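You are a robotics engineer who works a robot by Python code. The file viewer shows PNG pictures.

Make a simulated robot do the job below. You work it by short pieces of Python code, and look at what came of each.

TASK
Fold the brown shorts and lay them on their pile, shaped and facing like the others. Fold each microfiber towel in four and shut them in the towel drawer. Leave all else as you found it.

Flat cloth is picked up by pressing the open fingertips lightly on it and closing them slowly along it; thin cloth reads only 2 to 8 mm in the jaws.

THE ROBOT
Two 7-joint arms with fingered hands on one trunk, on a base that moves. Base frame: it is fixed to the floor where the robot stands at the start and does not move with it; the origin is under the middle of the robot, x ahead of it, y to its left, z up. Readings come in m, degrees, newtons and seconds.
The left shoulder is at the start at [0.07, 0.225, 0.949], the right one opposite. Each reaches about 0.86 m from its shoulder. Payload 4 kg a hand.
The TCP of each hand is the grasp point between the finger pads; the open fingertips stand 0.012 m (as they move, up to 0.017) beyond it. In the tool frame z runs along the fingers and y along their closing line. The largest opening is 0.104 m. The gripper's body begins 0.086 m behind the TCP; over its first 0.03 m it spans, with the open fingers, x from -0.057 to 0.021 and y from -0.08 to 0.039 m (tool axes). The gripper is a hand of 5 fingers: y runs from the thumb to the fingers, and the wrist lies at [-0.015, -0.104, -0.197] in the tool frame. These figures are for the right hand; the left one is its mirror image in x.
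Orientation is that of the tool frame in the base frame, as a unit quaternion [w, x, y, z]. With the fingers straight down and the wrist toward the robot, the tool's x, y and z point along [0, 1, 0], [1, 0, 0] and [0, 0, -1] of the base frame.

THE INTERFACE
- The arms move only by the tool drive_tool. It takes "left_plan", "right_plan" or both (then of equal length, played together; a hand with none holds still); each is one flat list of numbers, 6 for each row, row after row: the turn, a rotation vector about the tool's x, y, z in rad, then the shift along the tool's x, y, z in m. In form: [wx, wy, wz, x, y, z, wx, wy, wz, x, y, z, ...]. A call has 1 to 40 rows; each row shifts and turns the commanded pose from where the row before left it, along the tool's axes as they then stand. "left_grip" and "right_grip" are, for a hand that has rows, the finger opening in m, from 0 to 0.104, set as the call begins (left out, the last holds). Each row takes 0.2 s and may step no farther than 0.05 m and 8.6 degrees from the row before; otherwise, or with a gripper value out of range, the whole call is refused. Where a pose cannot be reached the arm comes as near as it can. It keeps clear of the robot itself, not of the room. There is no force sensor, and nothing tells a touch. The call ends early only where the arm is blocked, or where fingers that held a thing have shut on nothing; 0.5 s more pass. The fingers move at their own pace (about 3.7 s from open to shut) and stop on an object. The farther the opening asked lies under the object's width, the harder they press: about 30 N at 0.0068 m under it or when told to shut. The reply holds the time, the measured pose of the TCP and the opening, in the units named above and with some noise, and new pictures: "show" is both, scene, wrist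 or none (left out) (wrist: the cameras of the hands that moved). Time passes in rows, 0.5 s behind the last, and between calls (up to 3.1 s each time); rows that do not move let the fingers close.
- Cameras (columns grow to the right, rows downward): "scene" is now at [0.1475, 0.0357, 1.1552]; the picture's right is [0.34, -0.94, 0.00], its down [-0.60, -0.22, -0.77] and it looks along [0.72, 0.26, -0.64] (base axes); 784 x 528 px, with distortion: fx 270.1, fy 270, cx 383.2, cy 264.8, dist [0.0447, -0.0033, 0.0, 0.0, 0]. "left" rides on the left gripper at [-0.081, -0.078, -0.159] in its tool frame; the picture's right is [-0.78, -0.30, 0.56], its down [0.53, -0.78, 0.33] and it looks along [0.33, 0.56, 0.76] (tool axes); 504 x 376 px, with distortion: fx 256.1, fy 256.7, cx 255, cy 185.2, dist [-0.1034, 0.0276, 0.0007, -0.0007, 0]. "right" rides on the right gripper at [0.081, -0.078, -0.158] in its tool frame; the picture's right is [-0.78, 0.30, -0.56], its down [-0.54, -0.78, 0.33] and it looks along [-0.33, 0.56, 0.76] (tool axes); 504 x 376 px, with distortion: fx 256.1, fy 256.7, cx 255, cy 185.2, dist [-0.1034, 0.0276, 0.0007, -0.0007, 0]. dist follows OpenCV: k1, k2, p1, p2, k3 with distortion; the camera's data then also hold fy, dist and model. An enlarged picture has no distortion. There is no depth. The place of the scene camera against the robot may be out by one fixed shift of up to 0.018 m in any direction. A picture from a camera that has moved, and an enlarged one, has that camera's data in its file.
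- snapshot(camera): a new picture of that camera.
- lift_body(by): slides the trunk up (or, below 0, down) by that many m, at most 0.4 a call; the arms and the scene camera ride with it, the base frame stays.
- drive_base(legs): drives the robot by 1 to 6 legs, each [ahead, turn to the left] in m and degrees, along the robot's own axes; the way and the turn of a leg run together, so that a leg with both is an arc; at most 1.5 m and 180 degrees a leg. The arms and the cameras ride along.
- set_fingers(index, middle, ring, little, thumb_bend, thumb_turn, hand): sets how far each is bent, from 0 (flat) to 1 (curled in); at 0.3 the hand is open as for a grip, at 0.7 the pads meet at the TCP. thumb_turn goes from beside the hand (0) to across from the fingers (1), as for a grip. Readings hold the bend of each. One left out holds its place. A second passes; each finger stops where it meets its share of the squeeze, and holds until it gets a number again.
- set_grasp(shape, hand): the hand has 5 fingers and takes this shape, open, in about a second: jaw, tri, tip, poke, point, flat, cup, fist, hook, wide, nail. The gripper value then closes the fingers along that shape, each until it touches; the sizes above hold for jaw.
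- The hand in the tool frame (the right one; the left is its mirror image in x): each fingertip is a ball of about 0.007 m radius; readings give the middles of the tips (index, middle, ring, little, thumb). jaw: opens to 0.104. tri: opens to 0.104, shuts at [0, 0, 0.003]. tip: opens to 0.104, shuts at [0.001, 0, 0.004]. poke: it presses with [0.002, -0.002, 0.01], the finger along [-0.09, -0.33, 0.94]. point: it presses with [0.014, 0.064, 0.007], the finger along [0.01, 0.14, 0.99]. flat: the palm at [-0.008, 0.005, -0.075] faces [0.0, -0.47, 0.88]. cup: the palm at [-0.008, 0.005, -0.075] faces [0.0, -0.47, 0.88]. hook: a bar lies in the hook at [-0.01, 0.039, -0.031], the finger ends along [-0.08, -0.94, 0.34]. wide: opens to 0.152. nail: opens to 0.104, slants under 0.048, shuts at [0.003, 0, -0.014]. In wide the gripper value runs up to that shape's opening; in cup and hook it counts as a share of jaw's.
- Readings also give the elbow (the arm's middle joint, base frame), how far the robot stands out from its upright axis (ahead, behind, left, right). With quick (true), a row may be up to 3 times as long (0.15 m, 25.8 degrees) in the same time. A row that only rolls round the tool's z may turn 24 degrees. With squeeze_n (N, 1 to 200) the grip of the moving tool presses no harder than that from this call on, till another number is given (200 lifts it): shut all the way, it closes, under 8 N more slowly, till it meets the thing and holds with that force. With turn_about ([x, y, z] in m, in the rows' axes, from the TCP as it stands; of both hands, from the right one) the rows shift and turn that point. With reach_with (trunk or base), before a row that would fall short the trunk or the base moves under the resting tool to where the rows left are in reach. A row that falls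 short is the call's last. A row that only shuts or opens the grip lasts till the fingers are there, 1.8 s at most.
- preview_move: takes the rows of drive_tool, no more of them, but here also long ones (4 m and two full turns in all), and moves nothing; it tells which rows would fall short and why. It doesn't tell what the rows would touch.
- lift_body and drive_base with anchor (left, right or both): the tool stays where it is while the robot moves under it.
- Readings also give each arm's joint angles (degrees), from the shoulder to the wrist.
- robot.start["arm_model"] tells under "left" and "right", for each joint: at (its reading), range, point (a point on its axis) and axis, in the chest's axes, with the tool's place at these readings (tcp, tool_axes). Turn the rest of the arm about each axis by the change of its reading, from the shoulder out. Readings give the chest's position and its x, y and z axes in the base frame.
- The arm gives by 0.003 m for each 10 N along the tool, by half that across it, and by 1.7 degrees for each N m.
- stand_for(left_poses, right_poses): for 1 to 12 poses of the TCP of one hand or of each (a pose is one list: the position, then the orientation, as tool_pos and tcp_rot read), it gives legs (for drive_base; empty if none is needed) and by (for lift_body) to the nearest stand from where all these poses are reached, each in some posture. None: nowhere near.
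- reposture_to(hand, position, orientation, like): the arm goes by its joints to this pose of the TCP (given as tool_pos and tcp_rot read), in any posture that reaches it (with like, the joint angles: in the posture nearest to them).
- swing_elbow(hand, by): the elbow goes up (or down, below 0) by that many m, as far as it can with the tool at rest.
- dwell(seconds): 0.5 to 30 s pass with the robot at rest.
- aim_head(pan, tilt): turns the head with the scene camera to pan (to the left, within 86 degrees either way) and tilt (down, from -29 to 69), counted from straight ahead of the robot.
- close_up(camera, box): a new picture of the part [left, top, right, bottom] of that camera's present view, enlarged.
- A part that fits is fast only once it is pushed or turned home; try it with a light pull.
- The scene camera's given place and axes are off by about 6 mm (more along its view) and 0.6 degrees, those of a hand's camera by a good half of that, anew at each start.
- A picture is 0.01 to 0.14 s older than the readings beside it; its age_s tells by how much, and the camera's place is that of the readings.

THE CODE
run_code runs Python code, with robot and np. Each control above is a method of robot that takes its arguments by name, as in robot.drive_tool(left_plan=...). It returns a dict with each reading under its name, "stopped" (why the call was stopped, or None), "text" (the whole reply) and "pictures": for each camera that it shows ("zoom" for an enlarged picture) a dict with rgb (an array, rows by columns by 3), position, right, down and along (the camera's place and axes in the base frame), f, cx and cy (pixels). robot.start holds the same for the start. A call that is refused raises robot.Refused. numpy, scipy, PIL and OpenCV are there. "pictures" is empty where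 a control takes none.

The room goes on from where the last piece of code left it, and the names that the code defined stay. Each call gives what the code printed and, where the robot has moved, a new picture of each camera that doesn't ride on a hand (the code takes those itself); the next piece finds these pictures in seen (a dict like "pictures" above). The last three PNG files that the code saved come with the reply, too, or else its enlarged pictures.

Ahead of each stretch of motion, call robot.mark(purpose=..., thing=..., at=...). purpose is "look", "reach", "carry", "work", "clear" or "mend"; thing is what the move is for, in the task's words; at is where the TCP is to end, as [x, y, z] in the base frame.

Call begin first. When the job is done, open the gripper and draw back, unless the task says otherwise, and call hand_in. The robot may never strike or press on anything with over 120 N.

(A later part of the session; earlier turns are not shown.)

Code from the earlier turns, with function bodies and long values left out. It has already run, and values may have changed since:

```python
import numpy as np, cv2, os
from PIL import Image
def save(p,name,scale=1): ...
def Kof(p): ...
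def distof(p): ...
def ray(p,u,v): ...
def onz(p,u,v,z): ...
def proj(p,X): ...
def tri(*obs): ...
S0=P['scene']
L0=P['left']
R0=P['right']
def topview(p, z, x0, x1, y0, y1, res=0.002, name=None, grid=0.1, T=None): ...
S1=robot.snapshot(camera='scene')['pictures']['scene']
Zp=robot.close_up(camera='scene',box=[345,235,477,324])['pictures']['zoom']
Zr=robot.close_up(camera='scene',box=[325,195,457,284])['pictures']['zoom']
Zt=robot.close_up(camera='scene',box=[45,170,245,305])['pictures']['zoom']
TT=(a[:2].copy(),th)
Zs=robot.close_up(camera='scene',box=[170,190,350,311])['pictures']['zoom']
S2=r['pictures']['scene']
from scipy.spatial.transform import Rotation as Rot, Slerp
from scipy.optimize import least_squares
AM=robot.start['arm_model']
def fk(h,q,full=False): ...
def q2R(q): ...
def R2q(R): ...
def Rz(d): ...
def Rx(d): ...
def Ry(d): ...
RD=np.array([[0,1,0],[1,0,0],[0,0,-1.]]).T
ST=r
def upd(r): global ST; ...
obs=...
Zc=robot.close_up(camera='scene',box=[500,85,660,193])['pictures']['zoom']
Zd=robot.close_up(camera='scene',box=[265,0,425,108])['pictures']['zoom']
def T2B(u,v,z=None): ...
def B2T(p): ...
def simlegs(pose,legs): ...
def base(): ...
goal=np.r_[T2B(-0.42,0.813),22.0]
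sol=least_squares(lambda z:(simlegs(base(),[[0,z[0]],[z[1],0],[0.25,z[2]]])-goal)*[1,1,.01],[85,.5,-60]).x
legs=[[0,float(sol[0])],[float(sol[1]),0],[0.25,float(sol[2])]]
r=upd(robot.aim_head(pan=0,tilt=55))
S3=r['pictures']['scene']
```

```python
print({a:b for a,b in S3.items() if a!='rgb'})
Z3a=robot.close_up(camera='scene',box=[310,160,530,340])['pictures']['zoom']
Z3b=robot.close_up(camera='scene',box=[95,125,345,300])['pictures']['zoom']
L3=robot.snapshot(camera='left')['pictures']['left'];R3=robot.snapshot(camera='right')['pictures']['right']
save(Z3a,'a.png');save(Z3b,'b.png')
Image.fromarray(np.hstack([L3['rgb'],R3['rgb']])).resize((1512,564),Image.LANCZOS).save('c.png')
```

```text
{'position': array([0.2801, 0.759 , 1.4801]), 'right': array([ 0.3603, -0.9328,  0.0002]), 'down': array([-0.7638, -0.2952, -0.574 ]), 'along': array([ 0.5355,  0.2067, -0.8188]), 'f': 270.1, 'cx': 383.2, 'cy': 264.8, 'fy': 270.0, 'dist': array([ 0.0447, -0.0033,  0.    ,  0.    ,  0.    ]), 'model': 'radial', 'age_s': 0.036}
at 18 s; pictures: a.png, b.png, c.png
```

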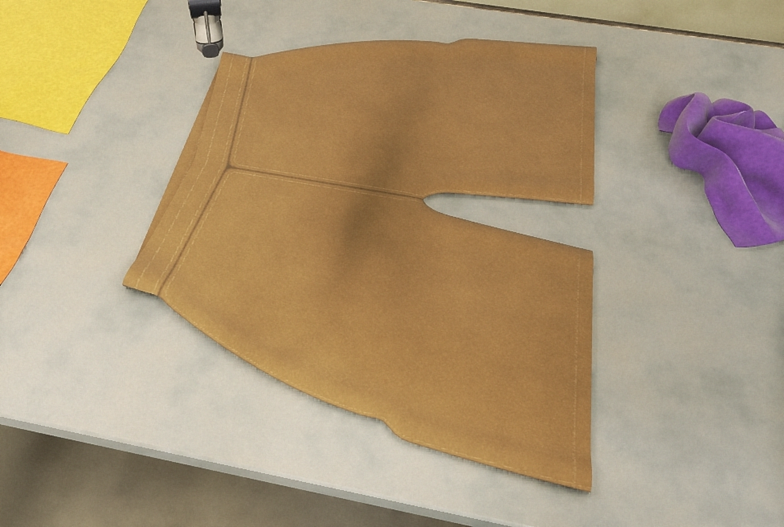

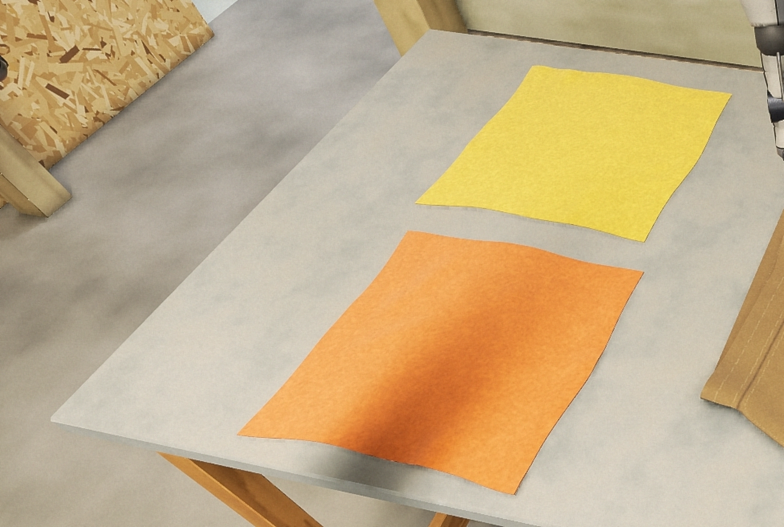

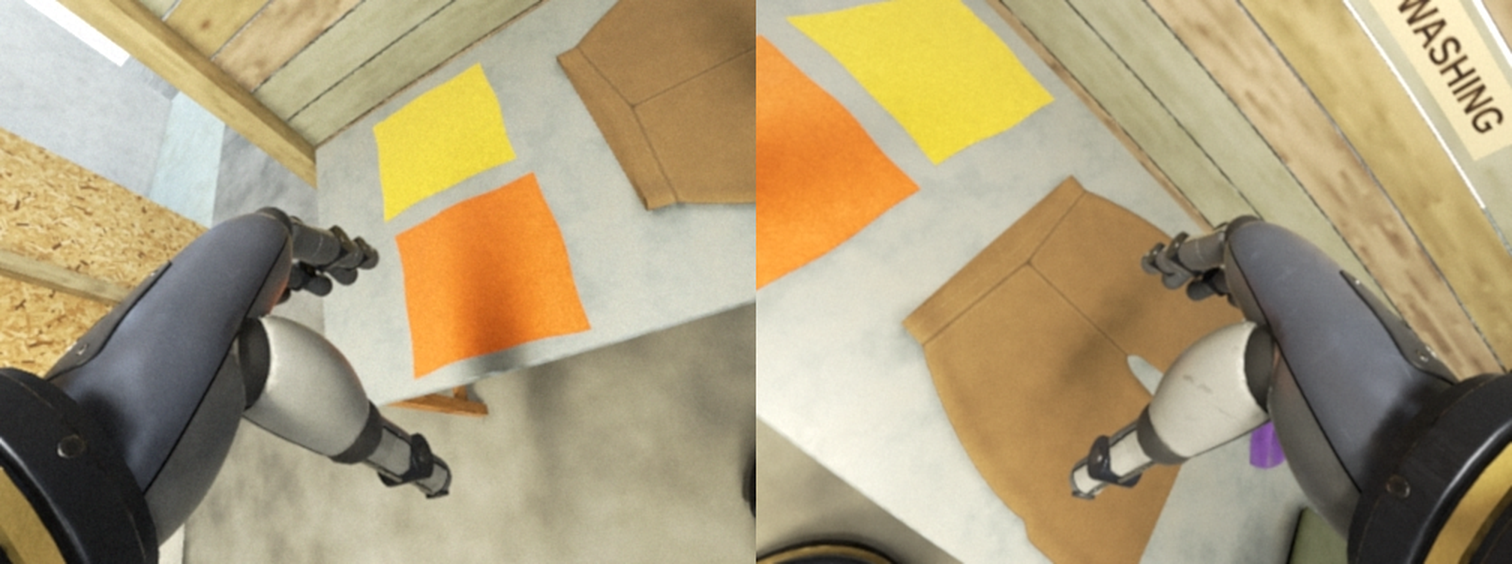

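```python
ZL=robot.close_up(camera='left',box=[190,20,480,270])['pictures']['zoom']
ZR=robot.close_up(camera='right',box=[0,0,330,270])['pictures']['zoom']
for z in (ZL,ZR): print({a:(b if a!='rgb' else b.shape) for a,b in z.items()})
save(ZL,'a.png',2);save(ZR,'b.png',2)
```

```text
{'position': array([0.358 , 1.1646, 1.4114]), 'right': array([ 0.004 , -0.8305, -0.557 ]), 'down': array([-0.9183,  0.2175, -0.3308]), 'along': array([ 0.3959,  0.5129, -0.7617]), 'f': 352.1, 'cx': 127.7, 'cy': 250.4, 'age_s': 0.049, 'rgb': (376, 504, 3)}
{'position': array([0.5641, 0.9994, 1.3547]), 'right': array([ 0.5584, -0.6155,  0.5563]), 'down': array([-0.5298, -0.7806, -0.3317]), 'along': array([ 0.6384, -0.1095, -0.7618]), 'f': 324.5, 'cx': 360.1, 'cy': 259.3, 'age_s': 0.052, 'rgb': (376, 504, 3)}
at 18 s; pictures: a.png, b.png
```

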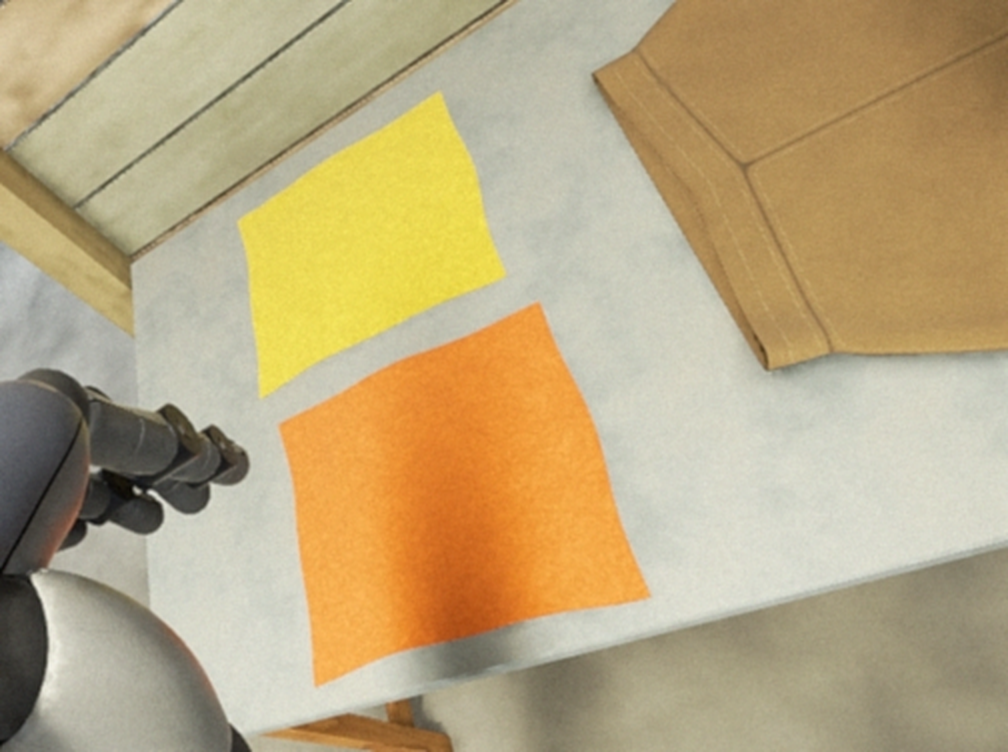

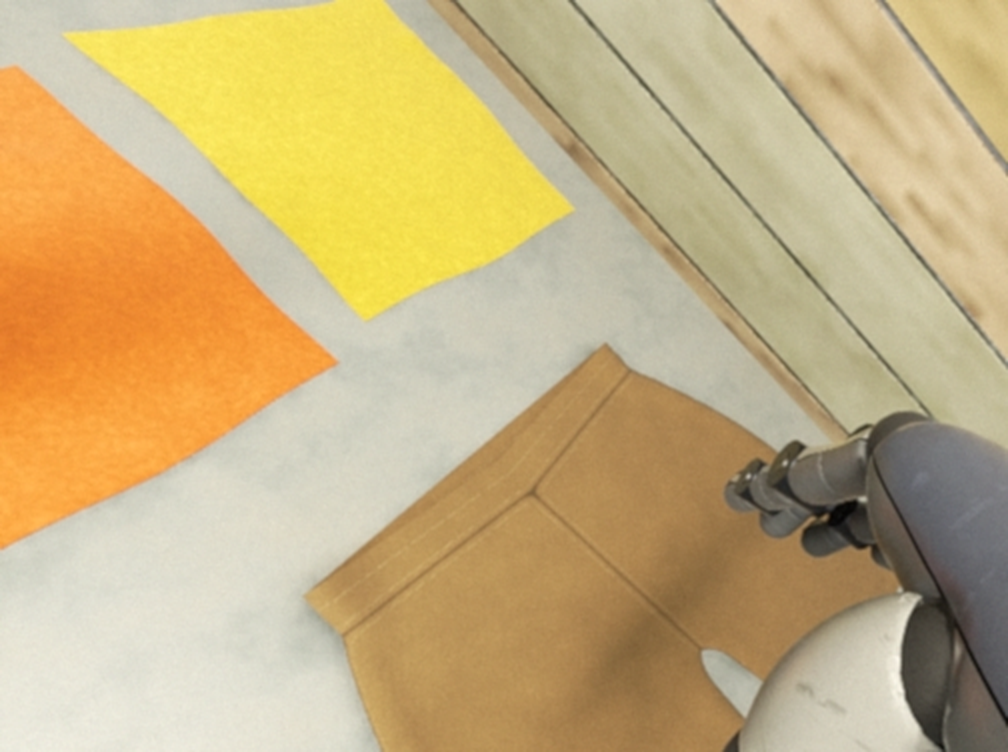

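```python
h=lambda u,v:((u+.5)/2-.5,(v+.5)/2-.5)
OBS={
 'o_nl':[('S',Zt,41,381),('S',Zd,28,269),('S',Z3b,236,434.5),('L',ZL,*h(315,686))],
 'o_nr':[('S',Zt,287,423),('S',Zd,221,406.5),('S',Z3b,515,494.5),('L',ZL,*h(651,597))],
 'o_fr':[('S',Zt,528,253),('S',Zd,495,279),('S',Z3b,644,271.5),('L',ZL,*h(540,302)),('R',ZR,*h(339,363))],
 'o_fl':[('S',Zt,319,223.5),('S',Zd,296,159),('S',Z3b,408,231),('L',ZL,*h(279,425)),('R',ZR,*h(17,66))],
 'y_nl':[('S',Zt,337,202.5),('S',Zd,320,137),('S',Z3b,415,202.5),('L',ZL,*h(260,399)),('R',ZR,*h(62,33))],
 'y_nr':[('S',Zd,519,251),('S',Z3b,644,241.5),('L',ZL,*h(507,273)),('R',ZR,*h(366,321))],
 'y_fr':[('S',Zt,704,116),('S',Zd,751,143),('S',Z3b,732,93.5),('L',ZL,*h(441,91)),('R',ZR,*h(575,209))],
 'y_fl':[('S',Zd,549,42),('S',Z3b,532,65.5),('L',ZL,*h(237,219))],
 't_fl':[('S',Zt,440,71),('S',Z3b,431,29),('L',ZL,*h(131,263))],
 'seam':[('S',Z3a,230,167),('L',ZL,*h(744,167)),('R',ZR,*h(532,492))],
 'wfar':[('S',Z3a,223,52),('L',ZL,*h(592,74)),('R',ZR,*h(607,343))],
 'wnear':[('S',Z3a,122,284),('R',ZR,*h(304,595))],
 'crotch':[('S',Z3a,423,198),('R',ZR,*h(702,650))],
 'hem_fo':[('S',Z3a,597,47),('S',S0,326,139),('L',L0,136,57.5),('S',S1,336.5,211),('S',S2,528,82)],
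 'hem_ni':[('S',Z3a,593,251),('S',S0,289.5,169),('L',L0,152,111)],
 'hem_fi':[('S',Z3a,593,204),('S',S0,300,161.5),('L',L0,147.5,95.5)],
 'dr_br':[('S',S0,421,283),('L',L0,440.5,52),('R',R0,158,176)],
 'dr_bl':[('S',S0,258,261),('L',L0,245,222)],
}
def corr(p,e,sh=None):
    q=dict(p);R=np.array([p['right'],p['down'],p['along']]).T
    q['position']=np.array(p['position'])+R@e[:3]
    if sh is not None:
        yaw=p.get('yaw',0.); q['position']=q['position']+Rz(yaw)@sh
    R2=R@Rot.from_rotvec(e[3:6]).as_matrix()
    q['right'],q['down'],q['along']=R2.T
    return q
for p in (S3,Z3a,Z3b): p['yaw']=21.2
names=list(OBS);X0=np.array([tri(*[o[1:] for o in OBS[n]])[0] for n in names])
flat=[n for n in names if n[:2] in('o_','y_')]
def res(x):
    E={'S':x[:6],'L':x[6:12],'R':x[12:18]};sh=x[18:21];zt=x[21];X=x[22:].reshape(-1,3);o=[]
    for n,Xn in zip(names,X):
        for c,p,u,v in OBS[n]:
            q=corr(p,E[c],sh if c=='S' else None)
            sg=max(0.0015*p['f'],0.8)*(1.5 if (p is S0 or p is S1 or p is S2 or p is L0 or p is R0) else 1)
            o+=list((proj(q,Xn)[0]-[u,v])/sg)
        if n in flat:o.append((Xn[2]-zt-0.002)/0.0015)
        if n=='t_fl':o.append((Xn[2]-zt)/0.0005)
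    o+=list(x[:3]/[.004,.004,.007])+list(x[3:6]/.007)+list(x[6:9]/.0025)+list(x[9:12]/.004)+list(x[12:15]/.0025)+list(x[15:18]/.004)+list(sh/.009)
    return np.array(o)
s=least_squares(res,np.r_[np.zeros(21),0.805,X0.ravel()],loss='soft_l1');x=s.x
print('S',x[:6],'\nL',x[6:12],'\nR',x[12:18],'\nsh',x[18:21],'zt',x[21],np.std(s.fun))
cov=np.linalg.inv(s.jac.T@s.jac);print('sd zt',cov[21,21]**.5)
for n,Xn in zip(names,x[22:].reshape(-1,3)):print(n,Xn,B2T(Xn))
CE={'scene':x[:6].copy(),'left':x[6:12].copy(),'right':x[12:18].copy()};CSH=x[18:21].copy()
```

```text
S [ 0.0019  0.0057 -0.0016 -0.0017 -0.0098 -0.0052] 
L [ 0.0002  0.0001  0.0003 -0.0013  0.0017 -0.0006] 
R [ 0.0001 -0.0014 -0.0003  0.0012  0.0018  0.0011] 
sh [-0.0035 -0.0046 -0.0052] zt 0.7974643268813656 0.5174081619897546
sd zt 0.0035321117016511978
o_nl [0.4632 1.5047 0.7993] [0.0044 1.5522 0.7993]
o_nr [0.5073 1.2052 0.7997] [0.0053 1.2495 0.7997]
o_fr [0.8076 1.2433 0.7993] [0.308  1.2443 0.7993]
o_fl [0.7647 1.5424 0.7991] [0.3082 1.5465 0.7991]
y_nl [0.8083 1.5686 0.7992] [0.3551 1.5663 0.7992]
y_nr [0.8518 1.2687 0.7997] [0.3553 1.2632 0.7997]
y_fr [1.1527 1.3074 0.7997] [0.6587 1.2585 0.7997]
y_fl [1.1121 1.6078 0.7995] [0.6614 1.5616 0.7995]
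t_fl [1.1375 1.8112 0.7975] [0.7156 1.7593 0.7975]
seam [0.8706 1.0618 0.8008] [0.3444 1.0557 0.8008]
wfar [1.0553 1.1522 0.806 ] [0.5401 1.1189 0.806 ]
wnear [0.6689 1.093  0.8078] [0.1492 1.1154 0.8078]
crotch [0.9046 0.8366 0.8018] [0.3459 0.828  0.8018]
hem_fo [1.2381 0.6976 0.8092] [0.6562 0.6428 0.8092]
hem_ni [0.8949 0.645  0.8036] [0.309  0.6397 0.8036]
hem_fi [0.9642 0.6557 0.8039] [0.3791 0.6404 0.8039]
dr_br [0.6624 0.1171 0.6499] [0.0035 0.1504 0.6499]
dr_bl [0.585  0.5768 0.6562] [-0.0075  0.6165  0.6562]
at 18 s; pictures: none, as the robot has not moved
```

```python
ZT=0.797
def fix(p,cam):
    if cam=='scene':
        if 'yaw' not in p: p['yaw']=base()[2]
        return corr(p,CE['scene'],CSH)
    return corr(p,CE[cam])
for p in (S0,S1,S2,Zp,Zs,Zr,Zt,Zc,Zd): p['yaw']=0.
def snap(cam='scene'): return fix(robot.snapshot(camera=cam)['pictures'][cam],cam)
def zoom(cam,box): return fix(robot.close_up(camera=cam,box=[int(b) for b in box])['pictures']['zoom'],cam)
cl=onz(fix(Z3b,'scene'),50,420,ZT);cr=onz(fix(S1,'scene'),465.5,340,ZT);cm=onz(fix(Z3a,'scene'),0,417,ZT);cm2=onz(fix(Z3a,'scene'),450,518,ZT)
print(cl,cm,cm2,cr,onz(fix(S2,'scene'),592,295,ZT))
th=np.arctan2(cm2[0]-cl[0],cl[1]-cm2[1]);print(np.degrees(th),np.degrees(np.arctan2(cr[0]-cl[0],cl[1]-cr[1])))
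th=np.radians(8.2);TT=(cl[:2]-1.76*np.array([-np.sin(th),np.cos(th)]),th);TH=8.2
for p in (cl,cm,cm2,cr): print(B2T(p))
print('base',B2T(base()[:2]))
topview(fix(Z3a,'scene'),ZT+0.006,-0.02,0.78,0.5,1.3,0.0008,'a.png',T=TT,grid=0.05);
topview(fix(Zp,'scene'),ZT+0.035,0,0.55,-0.02,0.53,0.0007,'b.png',T=TT,grid=0.05);
topview(fix(S2,'scene'),ZT+0.035,0,0.55,-0.02,0.53,0.0007,'c.png',T=TT,grid=0.05);
```

```text
[0.4084 1.6967 0.797 ] [0.4936 1.1319 0.797 ] [0.5545 0.7105 0.797 ] [ 0.6812 -0.0319  0.797 ] [ 0.6746 -0.0318  0.797 ]
8.42439533311296 8.966860239318962
[-0.     1.76   0.797]
[0.0037 1.1888 0.797 ]
[0.0039 0.7631 0.797 ]
[0.0234 0.0101 0.797 ]
base [-0.3928  0.8162]
at 18 s; pictures: a.png, b.png, c.png
```

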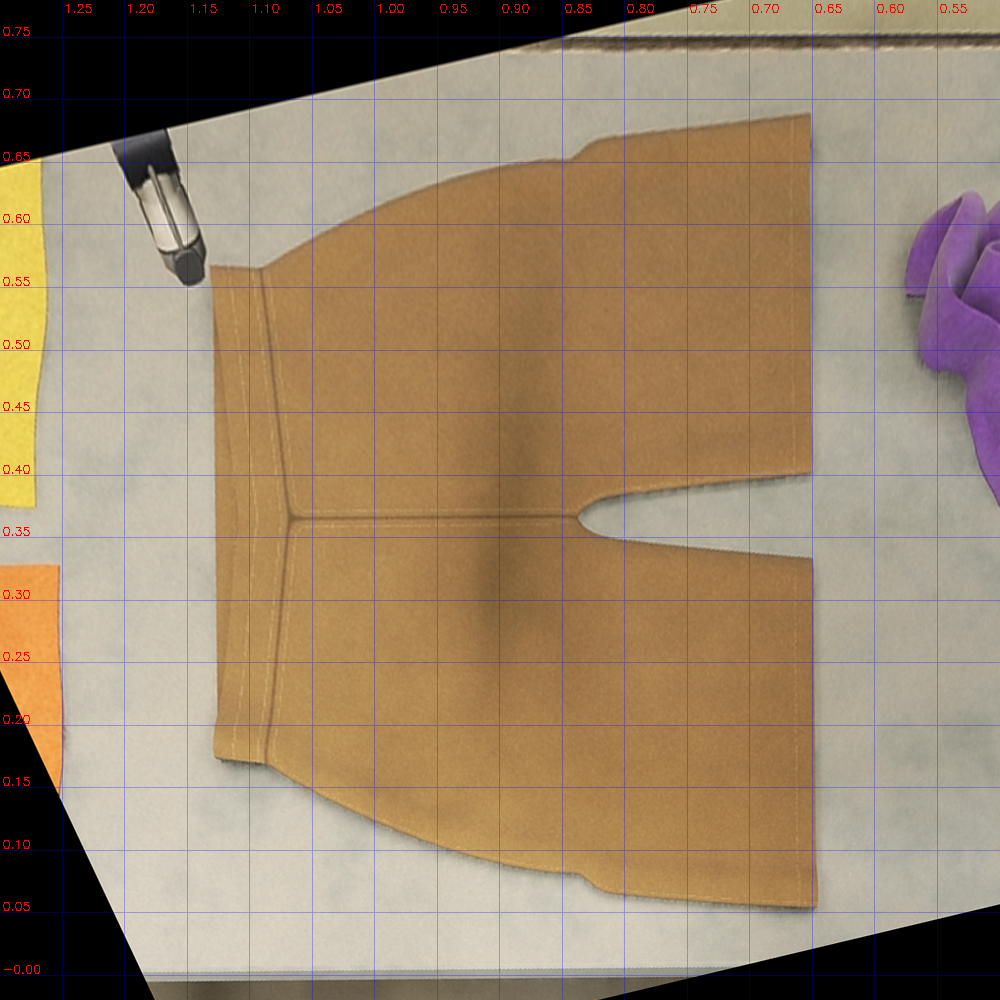

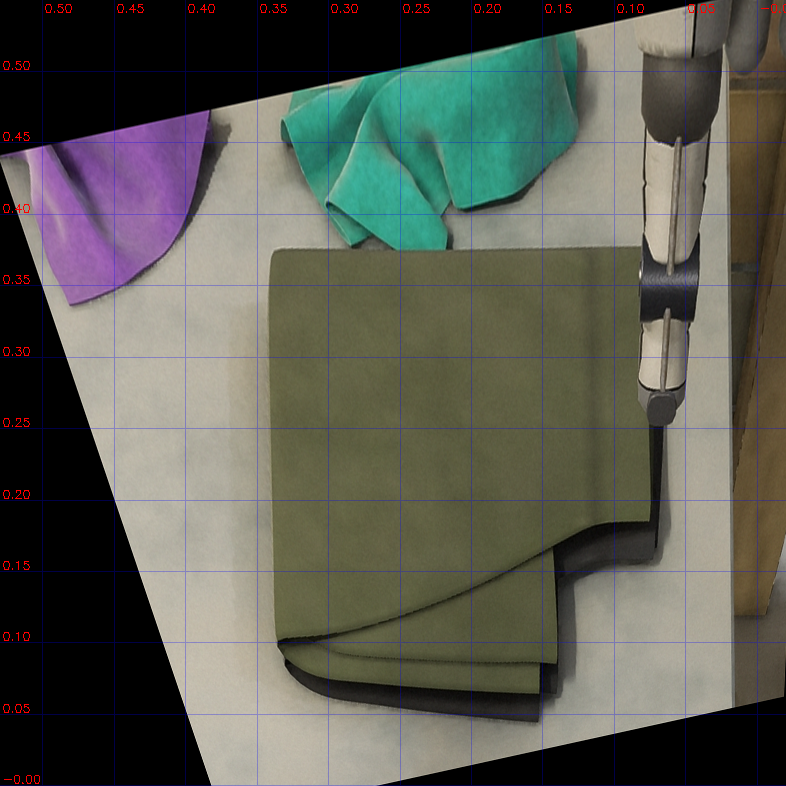

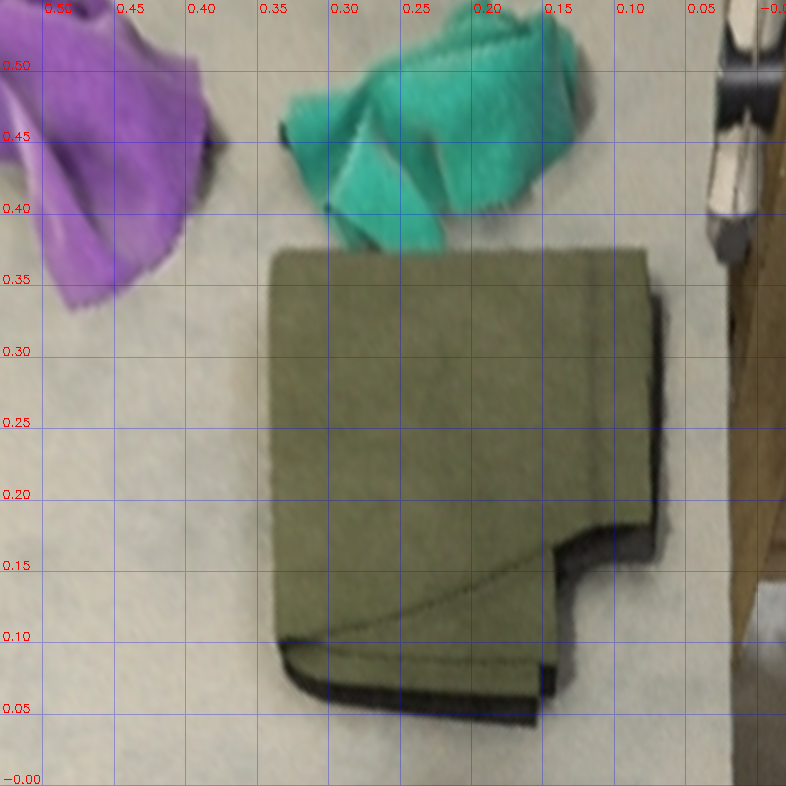

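```python
CMD={}
def meas(h): return np.array(ST[h+'_tool_pos']),q2R(ST[h+'_tcp_rot'])
def sync():
    for h in('left','right'): CMD[h]=meas(h)
def ori(yaw=0,pitch=0,roll=0):
    # yaw: about z, relative to the table's inward direction; pitch>0: fingers point along the closing line (thumb lower); roll: about the closing line
    return Rz(TH+yaw)@Ry(-pitch)@Rx(roll)@RD
def rows_from(h,poses):
    p,R=CMD[h];out=[]
    for p2,R2 in poses:
        out+=list(Rot.from_matrix(R.T@R2).as_rotvec())+list(R.T@(p2-p));p,R=p2,R2
    return [float(a) for a in out]
from scipy.interpolate import PchipInterpolator
def path(h,wps,n,ease=True,start=None):
    p0,R0=start or CMD[h];Ps=[p0]+[np.array(w[0],float) for w in wps];Rs=[R0]+[w[1] for w in wps]
    d=[max(np.linalg.norm(Ps[i+1]-Ps[i]),Rot.from_matrix(Rs[i].T@Rs[i+1]).magnitude()*0.33,1e-5) for i in range(len(wps))]
    s=np.r_[0,np.cumsum(d)];s/=s[-1];t=np.arange(1,n+1)/n
    if ease: t=np.clip(t-0.5*np.sin(2*np.pi*t)/(2*np.pi),0,1)
    f=PchipInterpolator(s,np.array(Ps));sl=Slerp(s,Rot.from_matrix(Rs))
    return [(f(a),sl(a).as_matrix()) for a in t]
def need(h,wps,step=0.04,ang=7.5):
    for n in range(1,200):
        r=np.array(rows_from(h,path(h,wps,n))).reshape(-1,6)
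        if np.linalg.norm(r[:,3:],axis=1).max()<=step and np.degrees(np.linalg.norm(r[:,:3],axis=1).max())<=ang: return n
def status():
    for h in('left','right'):
        p,R=meas(h);e=p-CMD[h][0]
        print(h,'T',B2T(p),'err',Rz(-TH)@e,'ang %.1f'%np.degrees(Rot.from_matrix(CMD[h][1].T@R).magnitude()),'open',ST[h+'_opening'],'bend',ST[h+'_bend'],'q',ST[h+'_joint angles'],'elb',B2T(ST[h+'_elbow']))
    print('t',ST['clock'],'stopped',ST['stopped'],'base',B2T(ST['chest position']),'hdg',round(base()[2]-TH,1))
def play(L=None,R=None,lg=None,rg=None,prev=False,quiet=False,**kw):
    a={}
    if L: a['left_plan']=rows_from('left',L)
    if R: a['right_plan']=rows_from('right',R)
    if prev:
        r=robot.preview_move(**a);print(r['text']);return r
    if lg is not None:a['left_grip']=lg
    if rg is not None:a['right_grip']=rg
    r=upd(robot.drive_tool(**a,**kw))
    if L: CMD['left']=L[-1]
    if R: CMD['right']=R[-1]
    if not quiet or r['stopped']: status()
    if r['stopped']: print(r['text']);sync()
    return r
def move(L=None,R=None,step=0.04,n=None,**kw):
    n=n or max(need('left',L,step) if L else 0,need('right',R,step) if R else 0)
    return play(path('left',L,n) if L else None,path('right',R,n) if R else None,**kw)
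def W(u,v,z,yaw=0,pitch=0,roll=0): return (T2B(u,v,ZT+z),ori(yaw,pitch,roll))
d=(-0.195-B2T(ST['chest position'])[0])/np.cos(np.radians(base()[2]-TH));print(d)
robot.mark(purpose='reach',thing='brown shorts',at=[float(a) for a in T2B(0.645,0.68,ZT+0.012)])
r=upd(robot.drive_base(legs=[[float(d),0]]));sync();status()
```

```text
0.20336787364193726
left T [0.1332 1.3843 1.2515] err [0. 0. 0.] ang 0.0 open 0.1038 bend [0.3, 0.3, 0.3, 0.3, 0.3, 0.97] q [15.2, 83.7, 19.3, 116.3, 83.6, -90.3, 24.1] elb [-0.2263  1.4262  1.275 ]
right T [0.3511 1.0351 1.1948] err [0. 0. 0.] ang 0.0 open 0.1038 bend [0.3, 0.3, 0.3, 0.3, 0.3, 0.97] q [90.9, 10.6, -74.5, 91.8, -125.5, 97.4, -106.2] elb [0.2556 0.697  1.309 ]
t 20.2 stopped None base [-0.1904  0.8664  1.2989] hdg 13.3
at 20 s; pictures: scene
```

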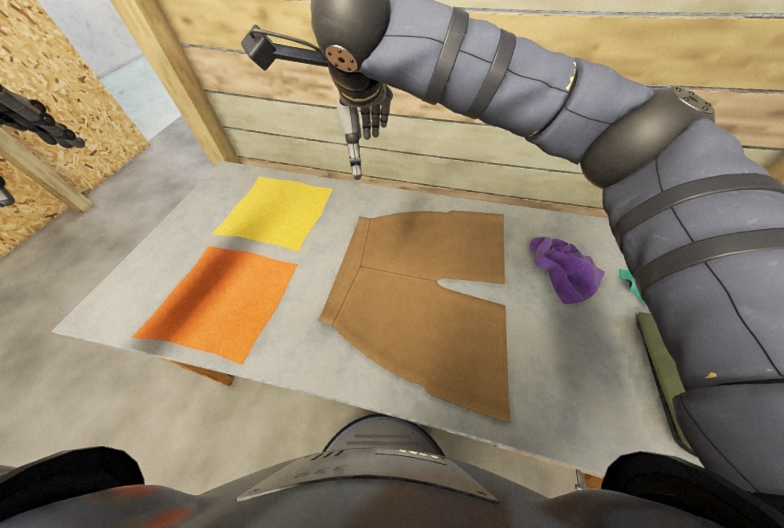

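```python
def zoomT(u0,u1,v0,v1,z=0.006,cam='scene',p=None):
    p=p or snap(cam)
    uv=proj(p,[T2B(u,v,ZT+z) for u in(u0,u1) for v in(v0,v1)])
    Hh,Ww=p['rgb'].shape[:2]
    b=[max(0,uv[:,0].min()),max(0,uv[:,1].min()),min(Ww,uv[:,0].max()),min(Hh,uv[:,1].max())]
    return zoom(cam,b)
def tv(u0,u1,v0,v1,z=0.006,name='t.png',res=None,cam='scene',grid=0.05):
    Z=zoomT(u0,u1,v0,v1,z,cam)
    topview(Z,ZT+z,u0,u1,v0,v1,res or max(u1-u0,v1-v0)/950,name,T=TT,grid=grid);return Z
Z4=tv(-0.02,0.78,0.5,1.3,res=0.0008)
r=upd(robot.lift_body(by=-0.16));sync();status()
OP=0.05
gR=(0.645,0.685);gL=(0.532,1.100)
move(L=[W(0.40,1.17,0.2),W(*gL,0.05)],R=[W(0.55,0.76,0.17),W(*gR,0.05)],prev=True)
move(L=[W(0.40,1.17,0.2),W(*gL,0.05),W(*gL,0.01)],R=[W(0.55,0.76,0.17),W(*gR,0.05),W(*gR,0.01)],prev=True)
```

```text
left T [0.1306 1.3835 1.0931] err [0. 0. 0.] ang 0.0 open 0.1038 bend [0.3, 0.3, 0.3, 0.3, 0.3, 0.97] q [15.2, 83.8, 19.3, 116.3, 83.7, -90.2, 24.1] elb [-0.2263  1.4262  1.116 ]
right T [0.3488 1.0339 1.0372] err [0. 0. 0.] ang 0.0 open 0.1038 bend [0.3, 0.3, 0.3, 0.3, 0.3, 0.97] q [90.8, 10.6, -74.2, 91.8, -125.6, 97.6, -106.4] elb [0.2556 0.697  1.149 ]
t 22.8 stopped None base [-0.1932  0.8656  1.1392] hdg 13.3
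every row is in reach
left fingertips at the last pose, as now bent (base frame): [[1.088, 1.122, 0.843], [1.086, 1.139, 0.842], [1.085, 1.156, 0.846], [1.08, 1.17, 0.865], [0.971, 1.111, 0.844]]
right fingertips at the last pose, as now bent (base frame): [[1.257, 0.739, 0.843], [1.26, 0.723, 0.842], [1.263, 0.706, 0.846], [1.263, 0.691, 0.865], [1.142, 0.717, 0.844]]
every row is in reach
left fingertips at the last pose, as now bent (base frame): [[1.088, 1.122, 0.803], [1.086, 1.139, 0.802], [1.085, 1.156, 0.806], [1.08, 1.17, 0.825], [0.971, 1.111, 0.804]]
right fingertips at the last pose, as now bent (base frame): [[1.256, 0.739, 0.802], [1.26, 0.723, 0.801], [1.262, 0.706, 0.805], [1.262, 0.691, 0.824], [1.141, 0.717, 0.803]]
at 23 s; pictures: scene, t.png
```

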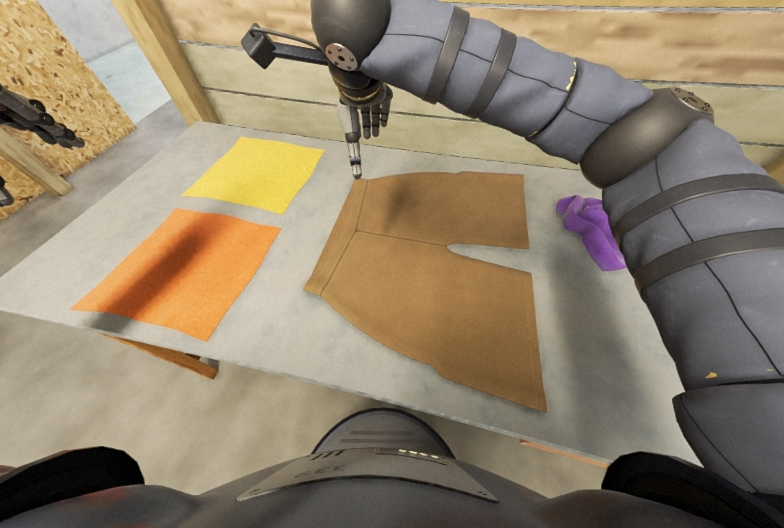

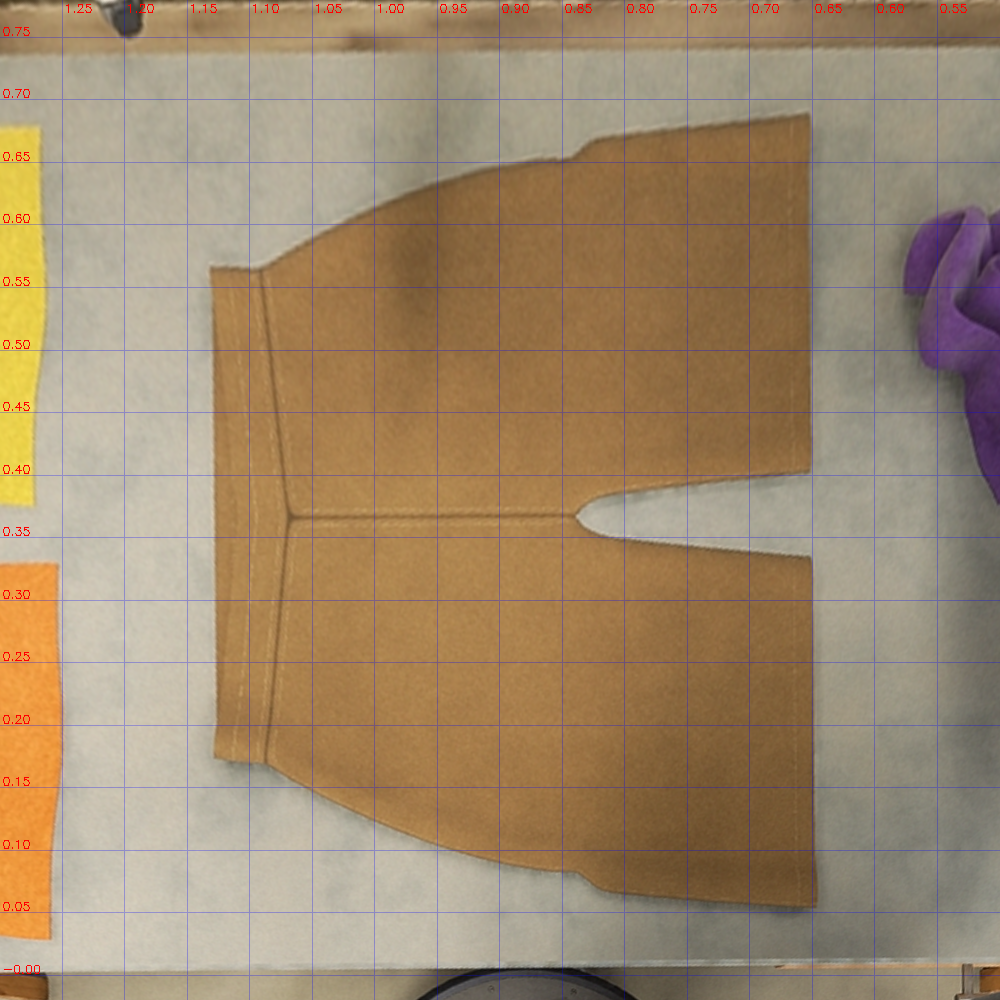

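```python
gR=(0.654,0.688);gL=(0.538,1.100)
r=move(L=[W(0.40,1.17,0.2),W(*gL,0.05),W(*gL,0.008)],R=[W(0.55,0.76,0.17),W(*gR,0.05),W(*gR,0.008)],prev=True)
if 'every row is in reach' in r['text']:
    robot.mark(purpose='reach',thing='far edge of the brown shorts',at=[float(a) for a in T2B(*gR,ZT+0.012)])
    r=move(L=[W(0.40,1.17,0.2),W(*gL,0.045)],R=[W(0.55,0.76,0.17),W(*gR,0.045)],lg=OP,rg=OP)
    print(ST['left_fingertips'],ST['right_fingertips'])
def tips(h):
    p,R=meas(h);return np.array(ST[h+'_fingertips'])@R.T+p
def wrist(name='w.png',box=None,hands=('left','right'),scale=1.5):
    ims=[];out={}
    for h in hands:
        if box is None: p=snap(h)
        else: p=zoom(h,box if h=='left' else [504-box[2],box[1],504-box[0],box[3]])
        out[h]=p;ims.append(p['rgb'])
    im=Image.fromarray(np.hstack(ims));im.resize((int(im.width*scale),int(im.height*scale)),Image.LANCZOS).save(name);return out
w=wrist();w2=wrist('w2.png',[150,110,390,290])
```

```text
every row is in reach
left fingertips at the last pose, as now bent (base frame): [[1.094, 1.123, 0.802], [1.092, 1.14, 0.801], [1.091, 1.157, 0.805], [1.086, 1.171, 0.824], [0.977, 1.112, 0.803]]
right fingertips at the last pose, as now bent (base frame): [[1.265, 0.743, 0.8], [1.268, 0.727, 0.799], [1.271, 0.71, 0.803], [1.271, 0.695, 0.822], [1.15, 0.721, 0.802]]
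left T [0.5385 1.1002 0.8417] err [ 0.0005  0.0002 -0.0003] ang 0.2 open 0.049 bend [0.51, 0.51, 0.51, 0.51, 0.51, 1.0] q [68.6, 2.2, -49.9, 37.6, 37.1, -58.1, 15.1] elb [0.1286 1.1689 1.031 ]
right T [0.6537 0.6883 0.8408] err [-0.0003  0.0003 -0.0012] ang 0.2 open 0.0493 bend [0.51, 0.51, 0.5, 0.51, 0.51, 1.0] q [76.5, 24.7, -72.7, 27.5, -117.7, 49.0, -160.3] elb [0.2466 0.6134 1.074 ]
t 28.3 stopped None base [-0.1931  0.8655  1.1398] hdg 13.3
[[-0.006, 0.032, 0.004], [0.0113, 0.0317, 0.0041], [0.0271, 0.0334, 0.0005], [0.0421, 0.0353, -0.0125], [0.0004, -0.0328, 0.0028]] [[0.006, 0.0318, 0.0038], [-0.0115, 0.0323, 0.0037], [-0.0271, 0.0336, 0.0006], [-0.0416, 0.0355, -0.012], [-0.0006, -0.0337, 0.0029]]
at 28 s; pictures: scene, w.png, w2.png
```

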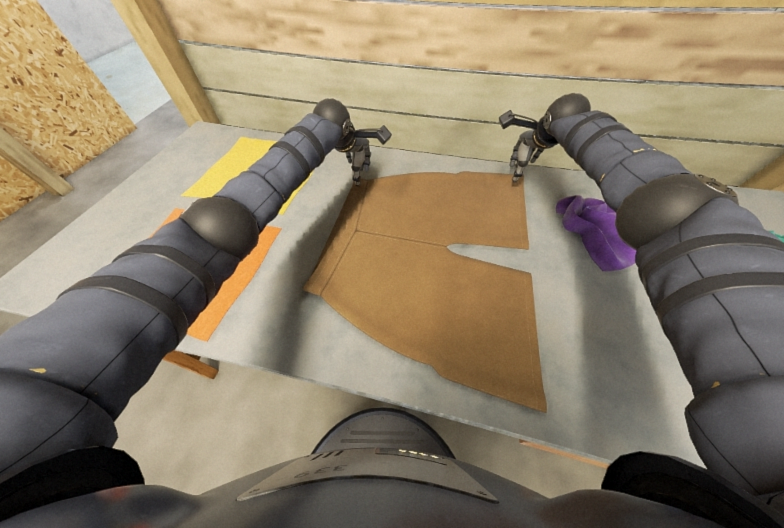

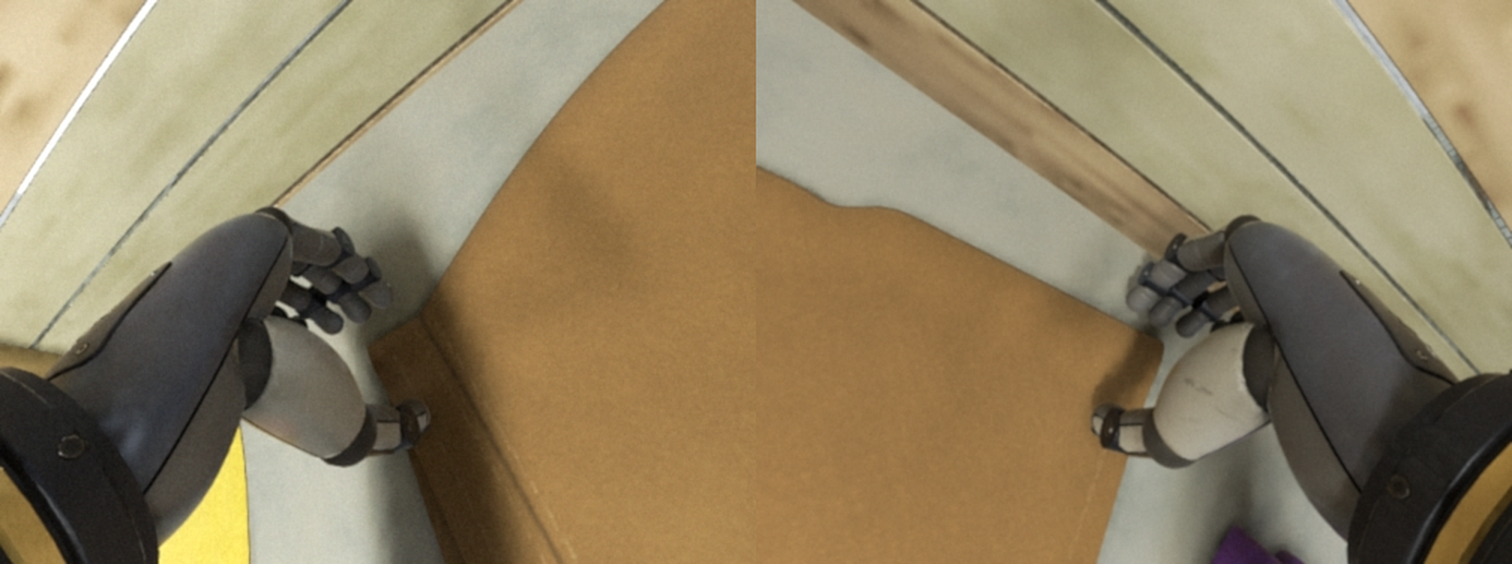

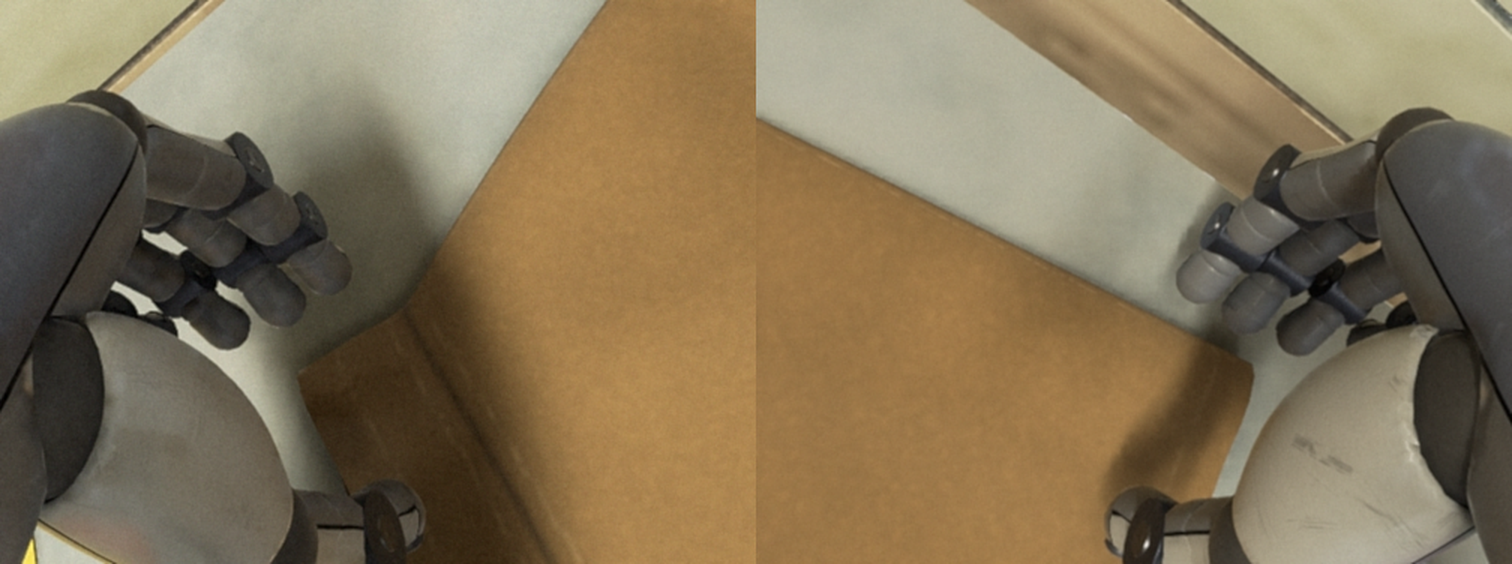

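```python
def wp(u,v,s=1.5,right=False): return ((u+.5)/s-.5-(504 if right else 0),(v+.5)/s-.5)
Z3af=fix(Z3a,'scene')
print('waist far',[B2T(t) if i==0 else t for i,t in enumerate(tri((w2['left'],*wp(298,374)),(Z3af,223,52),(fix(ZR,'right'),*h(607,343)),(fix(ZL,'left'),*h(592,74))))])
print('hem far',[B2T(t) if i==0 else t for i,t in enumerate(tri((w2['right'],*wp(1253,366,right=True)),(Z3af,597,47),(fix(S0,'scene'),326,139)))])
topview(w['left'],ZT+0.008,0.45,0.7,0.95,1.2,0.0004,'a.png',T=TT,grid=0.025);
topview(w['right'],ZT+0.008,0.55,0.8,0.6,0.85,0.0004,'b.png',T=TT,grid=0.025);
for hh in('left','right'): print(np.array([B2T(t) for t in tips(hh)]))
```

```text
waist far [array([0.5611, 1.1289, 0.808 ]), [0.0015024680109404563, 0.000546625994869518, 0.0018970661922418908, 0.0007707640089037202]]
hem far [array([0.6791, 0.6569, 0.8105]), [0.004992042450800288, 0.004369692957532386, 0.006931198435328959]]
[[0.5705 1.0942 0.8377]
 [0.5702 1.1115 0.8376]
 [0.5718 1.1273 0.8413]
 [0.5737 1.1423 0.8543]
 [0.5057 1.1005 0.8389]]
[[0.6855 0.6943 0.837 ]
 [0.686  0.6768 0.8371]
 [0.6873 0.6612 0.8403]
 [0.6892 0.6467 0.8529]
 [0.62   0.6877 0.8379]]
at 28 s; pictures: a.png, b.png
```

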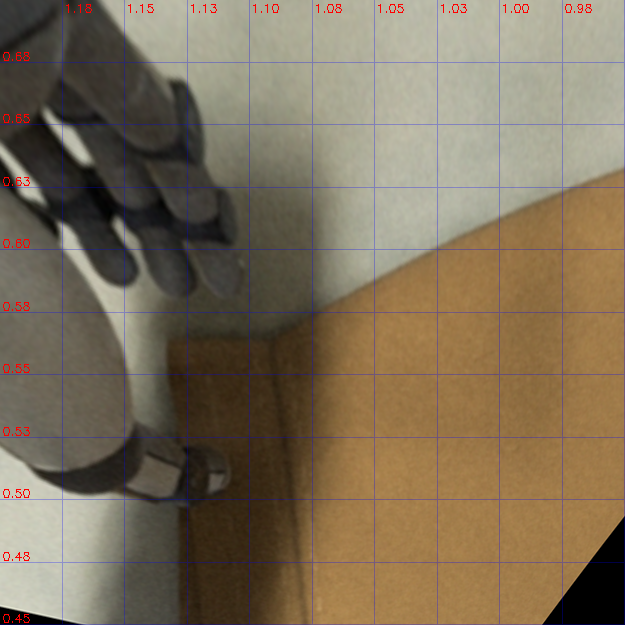

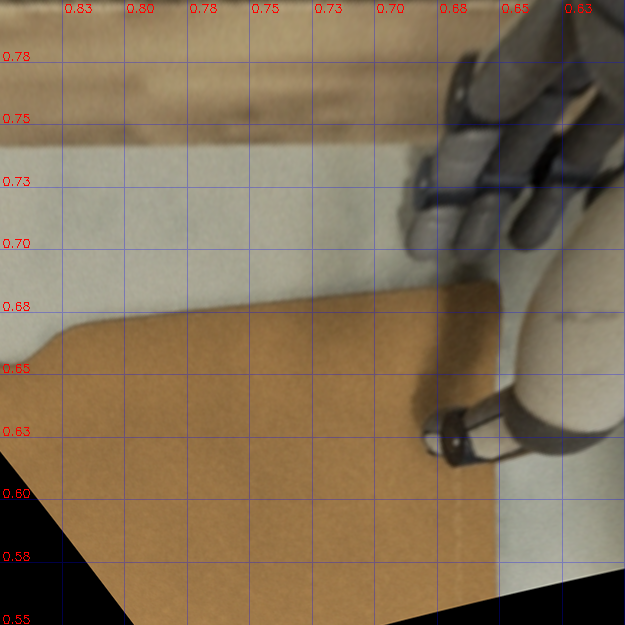

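```python
gR=(0.657,0.686)
r=move(L=[W(*gL,0.011)],R=[W(*gR,0.011)],step=0.012)
print(ST['left_fingertips'],ST['right_fingertips'])
for hh in('left','right'): print(np.array([B2T(t) for t in tips(hh)]))
w2=wrist('w2.png',[150,130,390,310])
```

```text
left T [0.5381 1.0992 0.8134] err [ 0.0001 -0.0008  0.0054] ang 0.3 open 0.0487 bend [0.51, 0.51, 0.51, 0.51, 0.51, 1.0] q [67.3, 0.4, -49.8, 32.7, 36.7, -53.6, 13.5] elb [0.1279 1.1579 1.025 ]
right T [0.6559 0.6866 0.8132] err [-0.0011  0.0006  0.0052] ang 0.1 open 0.0502 bend [0.51, 0.51, 0.5, 0.51, 0.5, 1.0] q [75.6, 18.4, -70.7, 13.7, -114.1, 43.6, -168.9] elb [0.2487 0.6495 1.067 ]
t 29.6 stopped None base [-0.1951  0.8653  1.1401] hdg 13.3
[[-0.006, 0.032, 0.004], [0.0113, 0.0317, 0.0041], [0.0271, 0.0334, 0.0005], [0.0421, 0.0353, -0.0125], [0.0011, -0.0311, 0.0034]] [[0.006, 0.0318, 0.0038], [-0.0115, 0.0323, 0.0037], [-0.0271, 0.0336, 0.0006], [-0.0416, 0.0355, -0.012], [-0.0013, -0.0332, 0.0027]]
[[0.5701 1.0932 0.8094]
 [0.5698 1.1105 0.8094]
 [0.5715 1.1263 0.8131]
 [0.5734 1.1412 0.8261]
 [0.507  1.1003 0.81  ]]
[[0.6877 0.6926 0.8095]
 [0.6882 0.6751 0.8095]
 [0.6895 0.6595 0.8126]
 [0.6914 0.645  0.8252]
 [0.6227 0.6853 0.8104]]
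at 30 s; pictures: scene, w2.png
```

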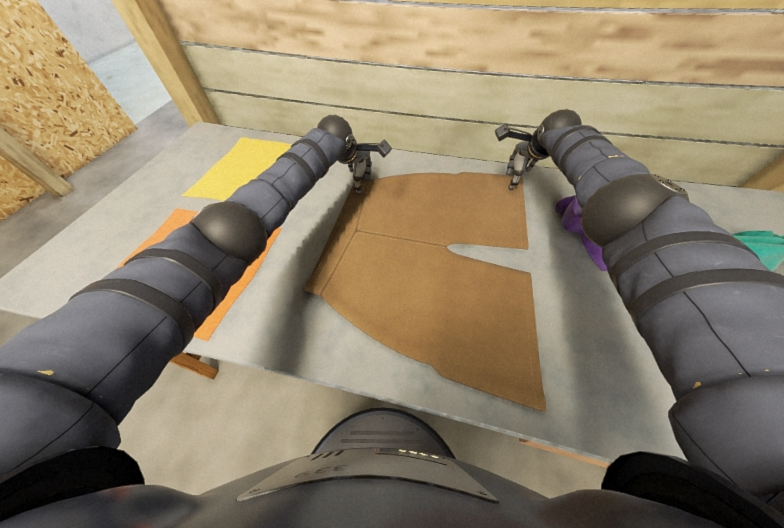

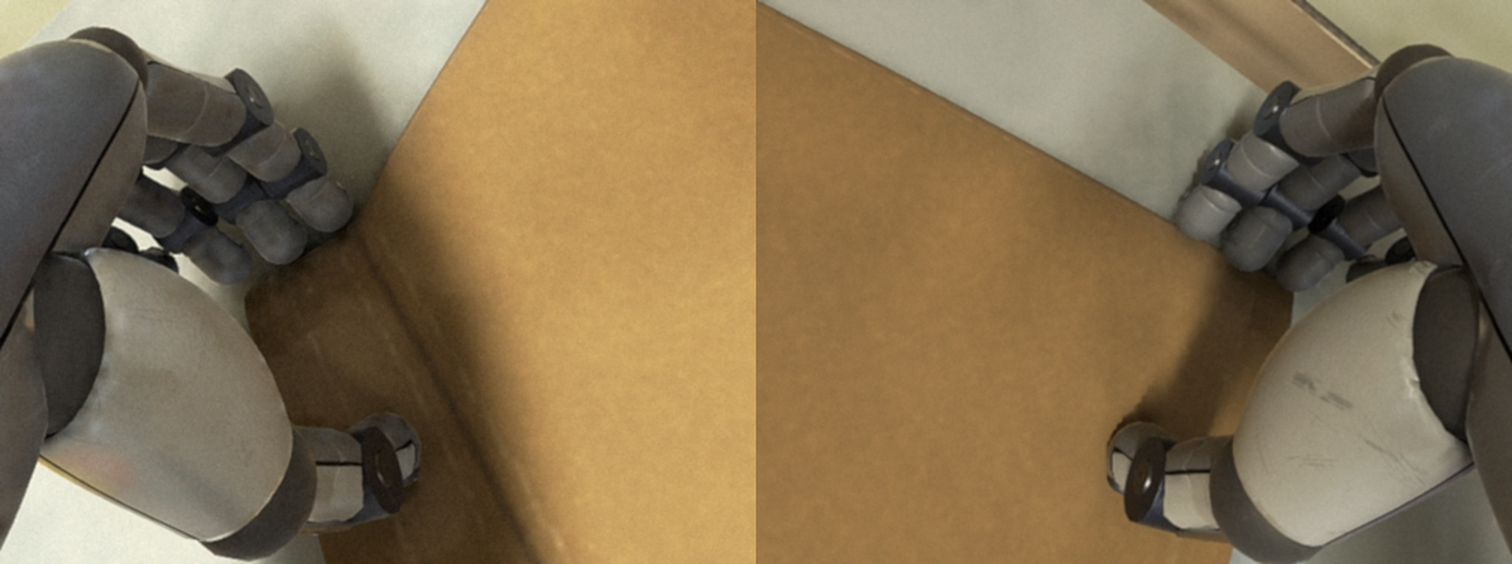

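```python
def lin(h,w,n): return path(h,[w],n,ease=False)
gL2=(gL[0]-0.02,gL[1]);gR2=(gR[0]-0.02,gR[1])
Lp=lin('left',W(*gL2,0.013),9);Rp=lin('right',W(*gR2,0.013),9)
r=play(Lp+[Lp[-1]],Rp+[Rp[-1]],lg=0,rg=0)
print(ST['left_fingertips'],ST['right_fingertips'])
w2=wrist('w2.png',[150,130,390,310])
```

```text
left T [0.5184 1.0989 0.8146] err [ 0.0004 -0.0011  0.0046] ang 0.4 open 0.0 bend [0.68, 0.7, 0.72, 0.72, 0.69, 1.0] q [63.9, 5.9, -52.6, 45.8, 36.2, -58.1, 19.5] elb [0.1131 1.1873 1.005 ]
right T [0.6368 0.6875 0.8146] err [-0.0002  0.0015  0.0046] ang 0.4 open 0.0 bend [0.7, 0.71, 0.72, 0.72, 0.67, 1.0] q [73.0, 29.1, -74.5, 36.5, -120.2, 47.7, -153.5] elb [0.2378 0.5874 1.056 ]
t 32.2 stopped None base [-0.1953  0.8654  1.1385] hdg 13.3
[[-0.0069, 0.0038, 0.0052], [0.0107, 0.004, 0.0044], [0.0275, 0.0003, 0.0], [0.0419, 0.0016, -0.0113], [-0.0002, -0.0118, 0.0036]] [[0.005, 0.0042, 0.004], [-0.0111, 0.0029, 0.0045], [-0.0268, 0.0, 0.001], [-0.0419, 0.0008, -0.0114], [0.0001, -0.0137, 0.004]]
at 33 s; pictures: scene, w2.png
```

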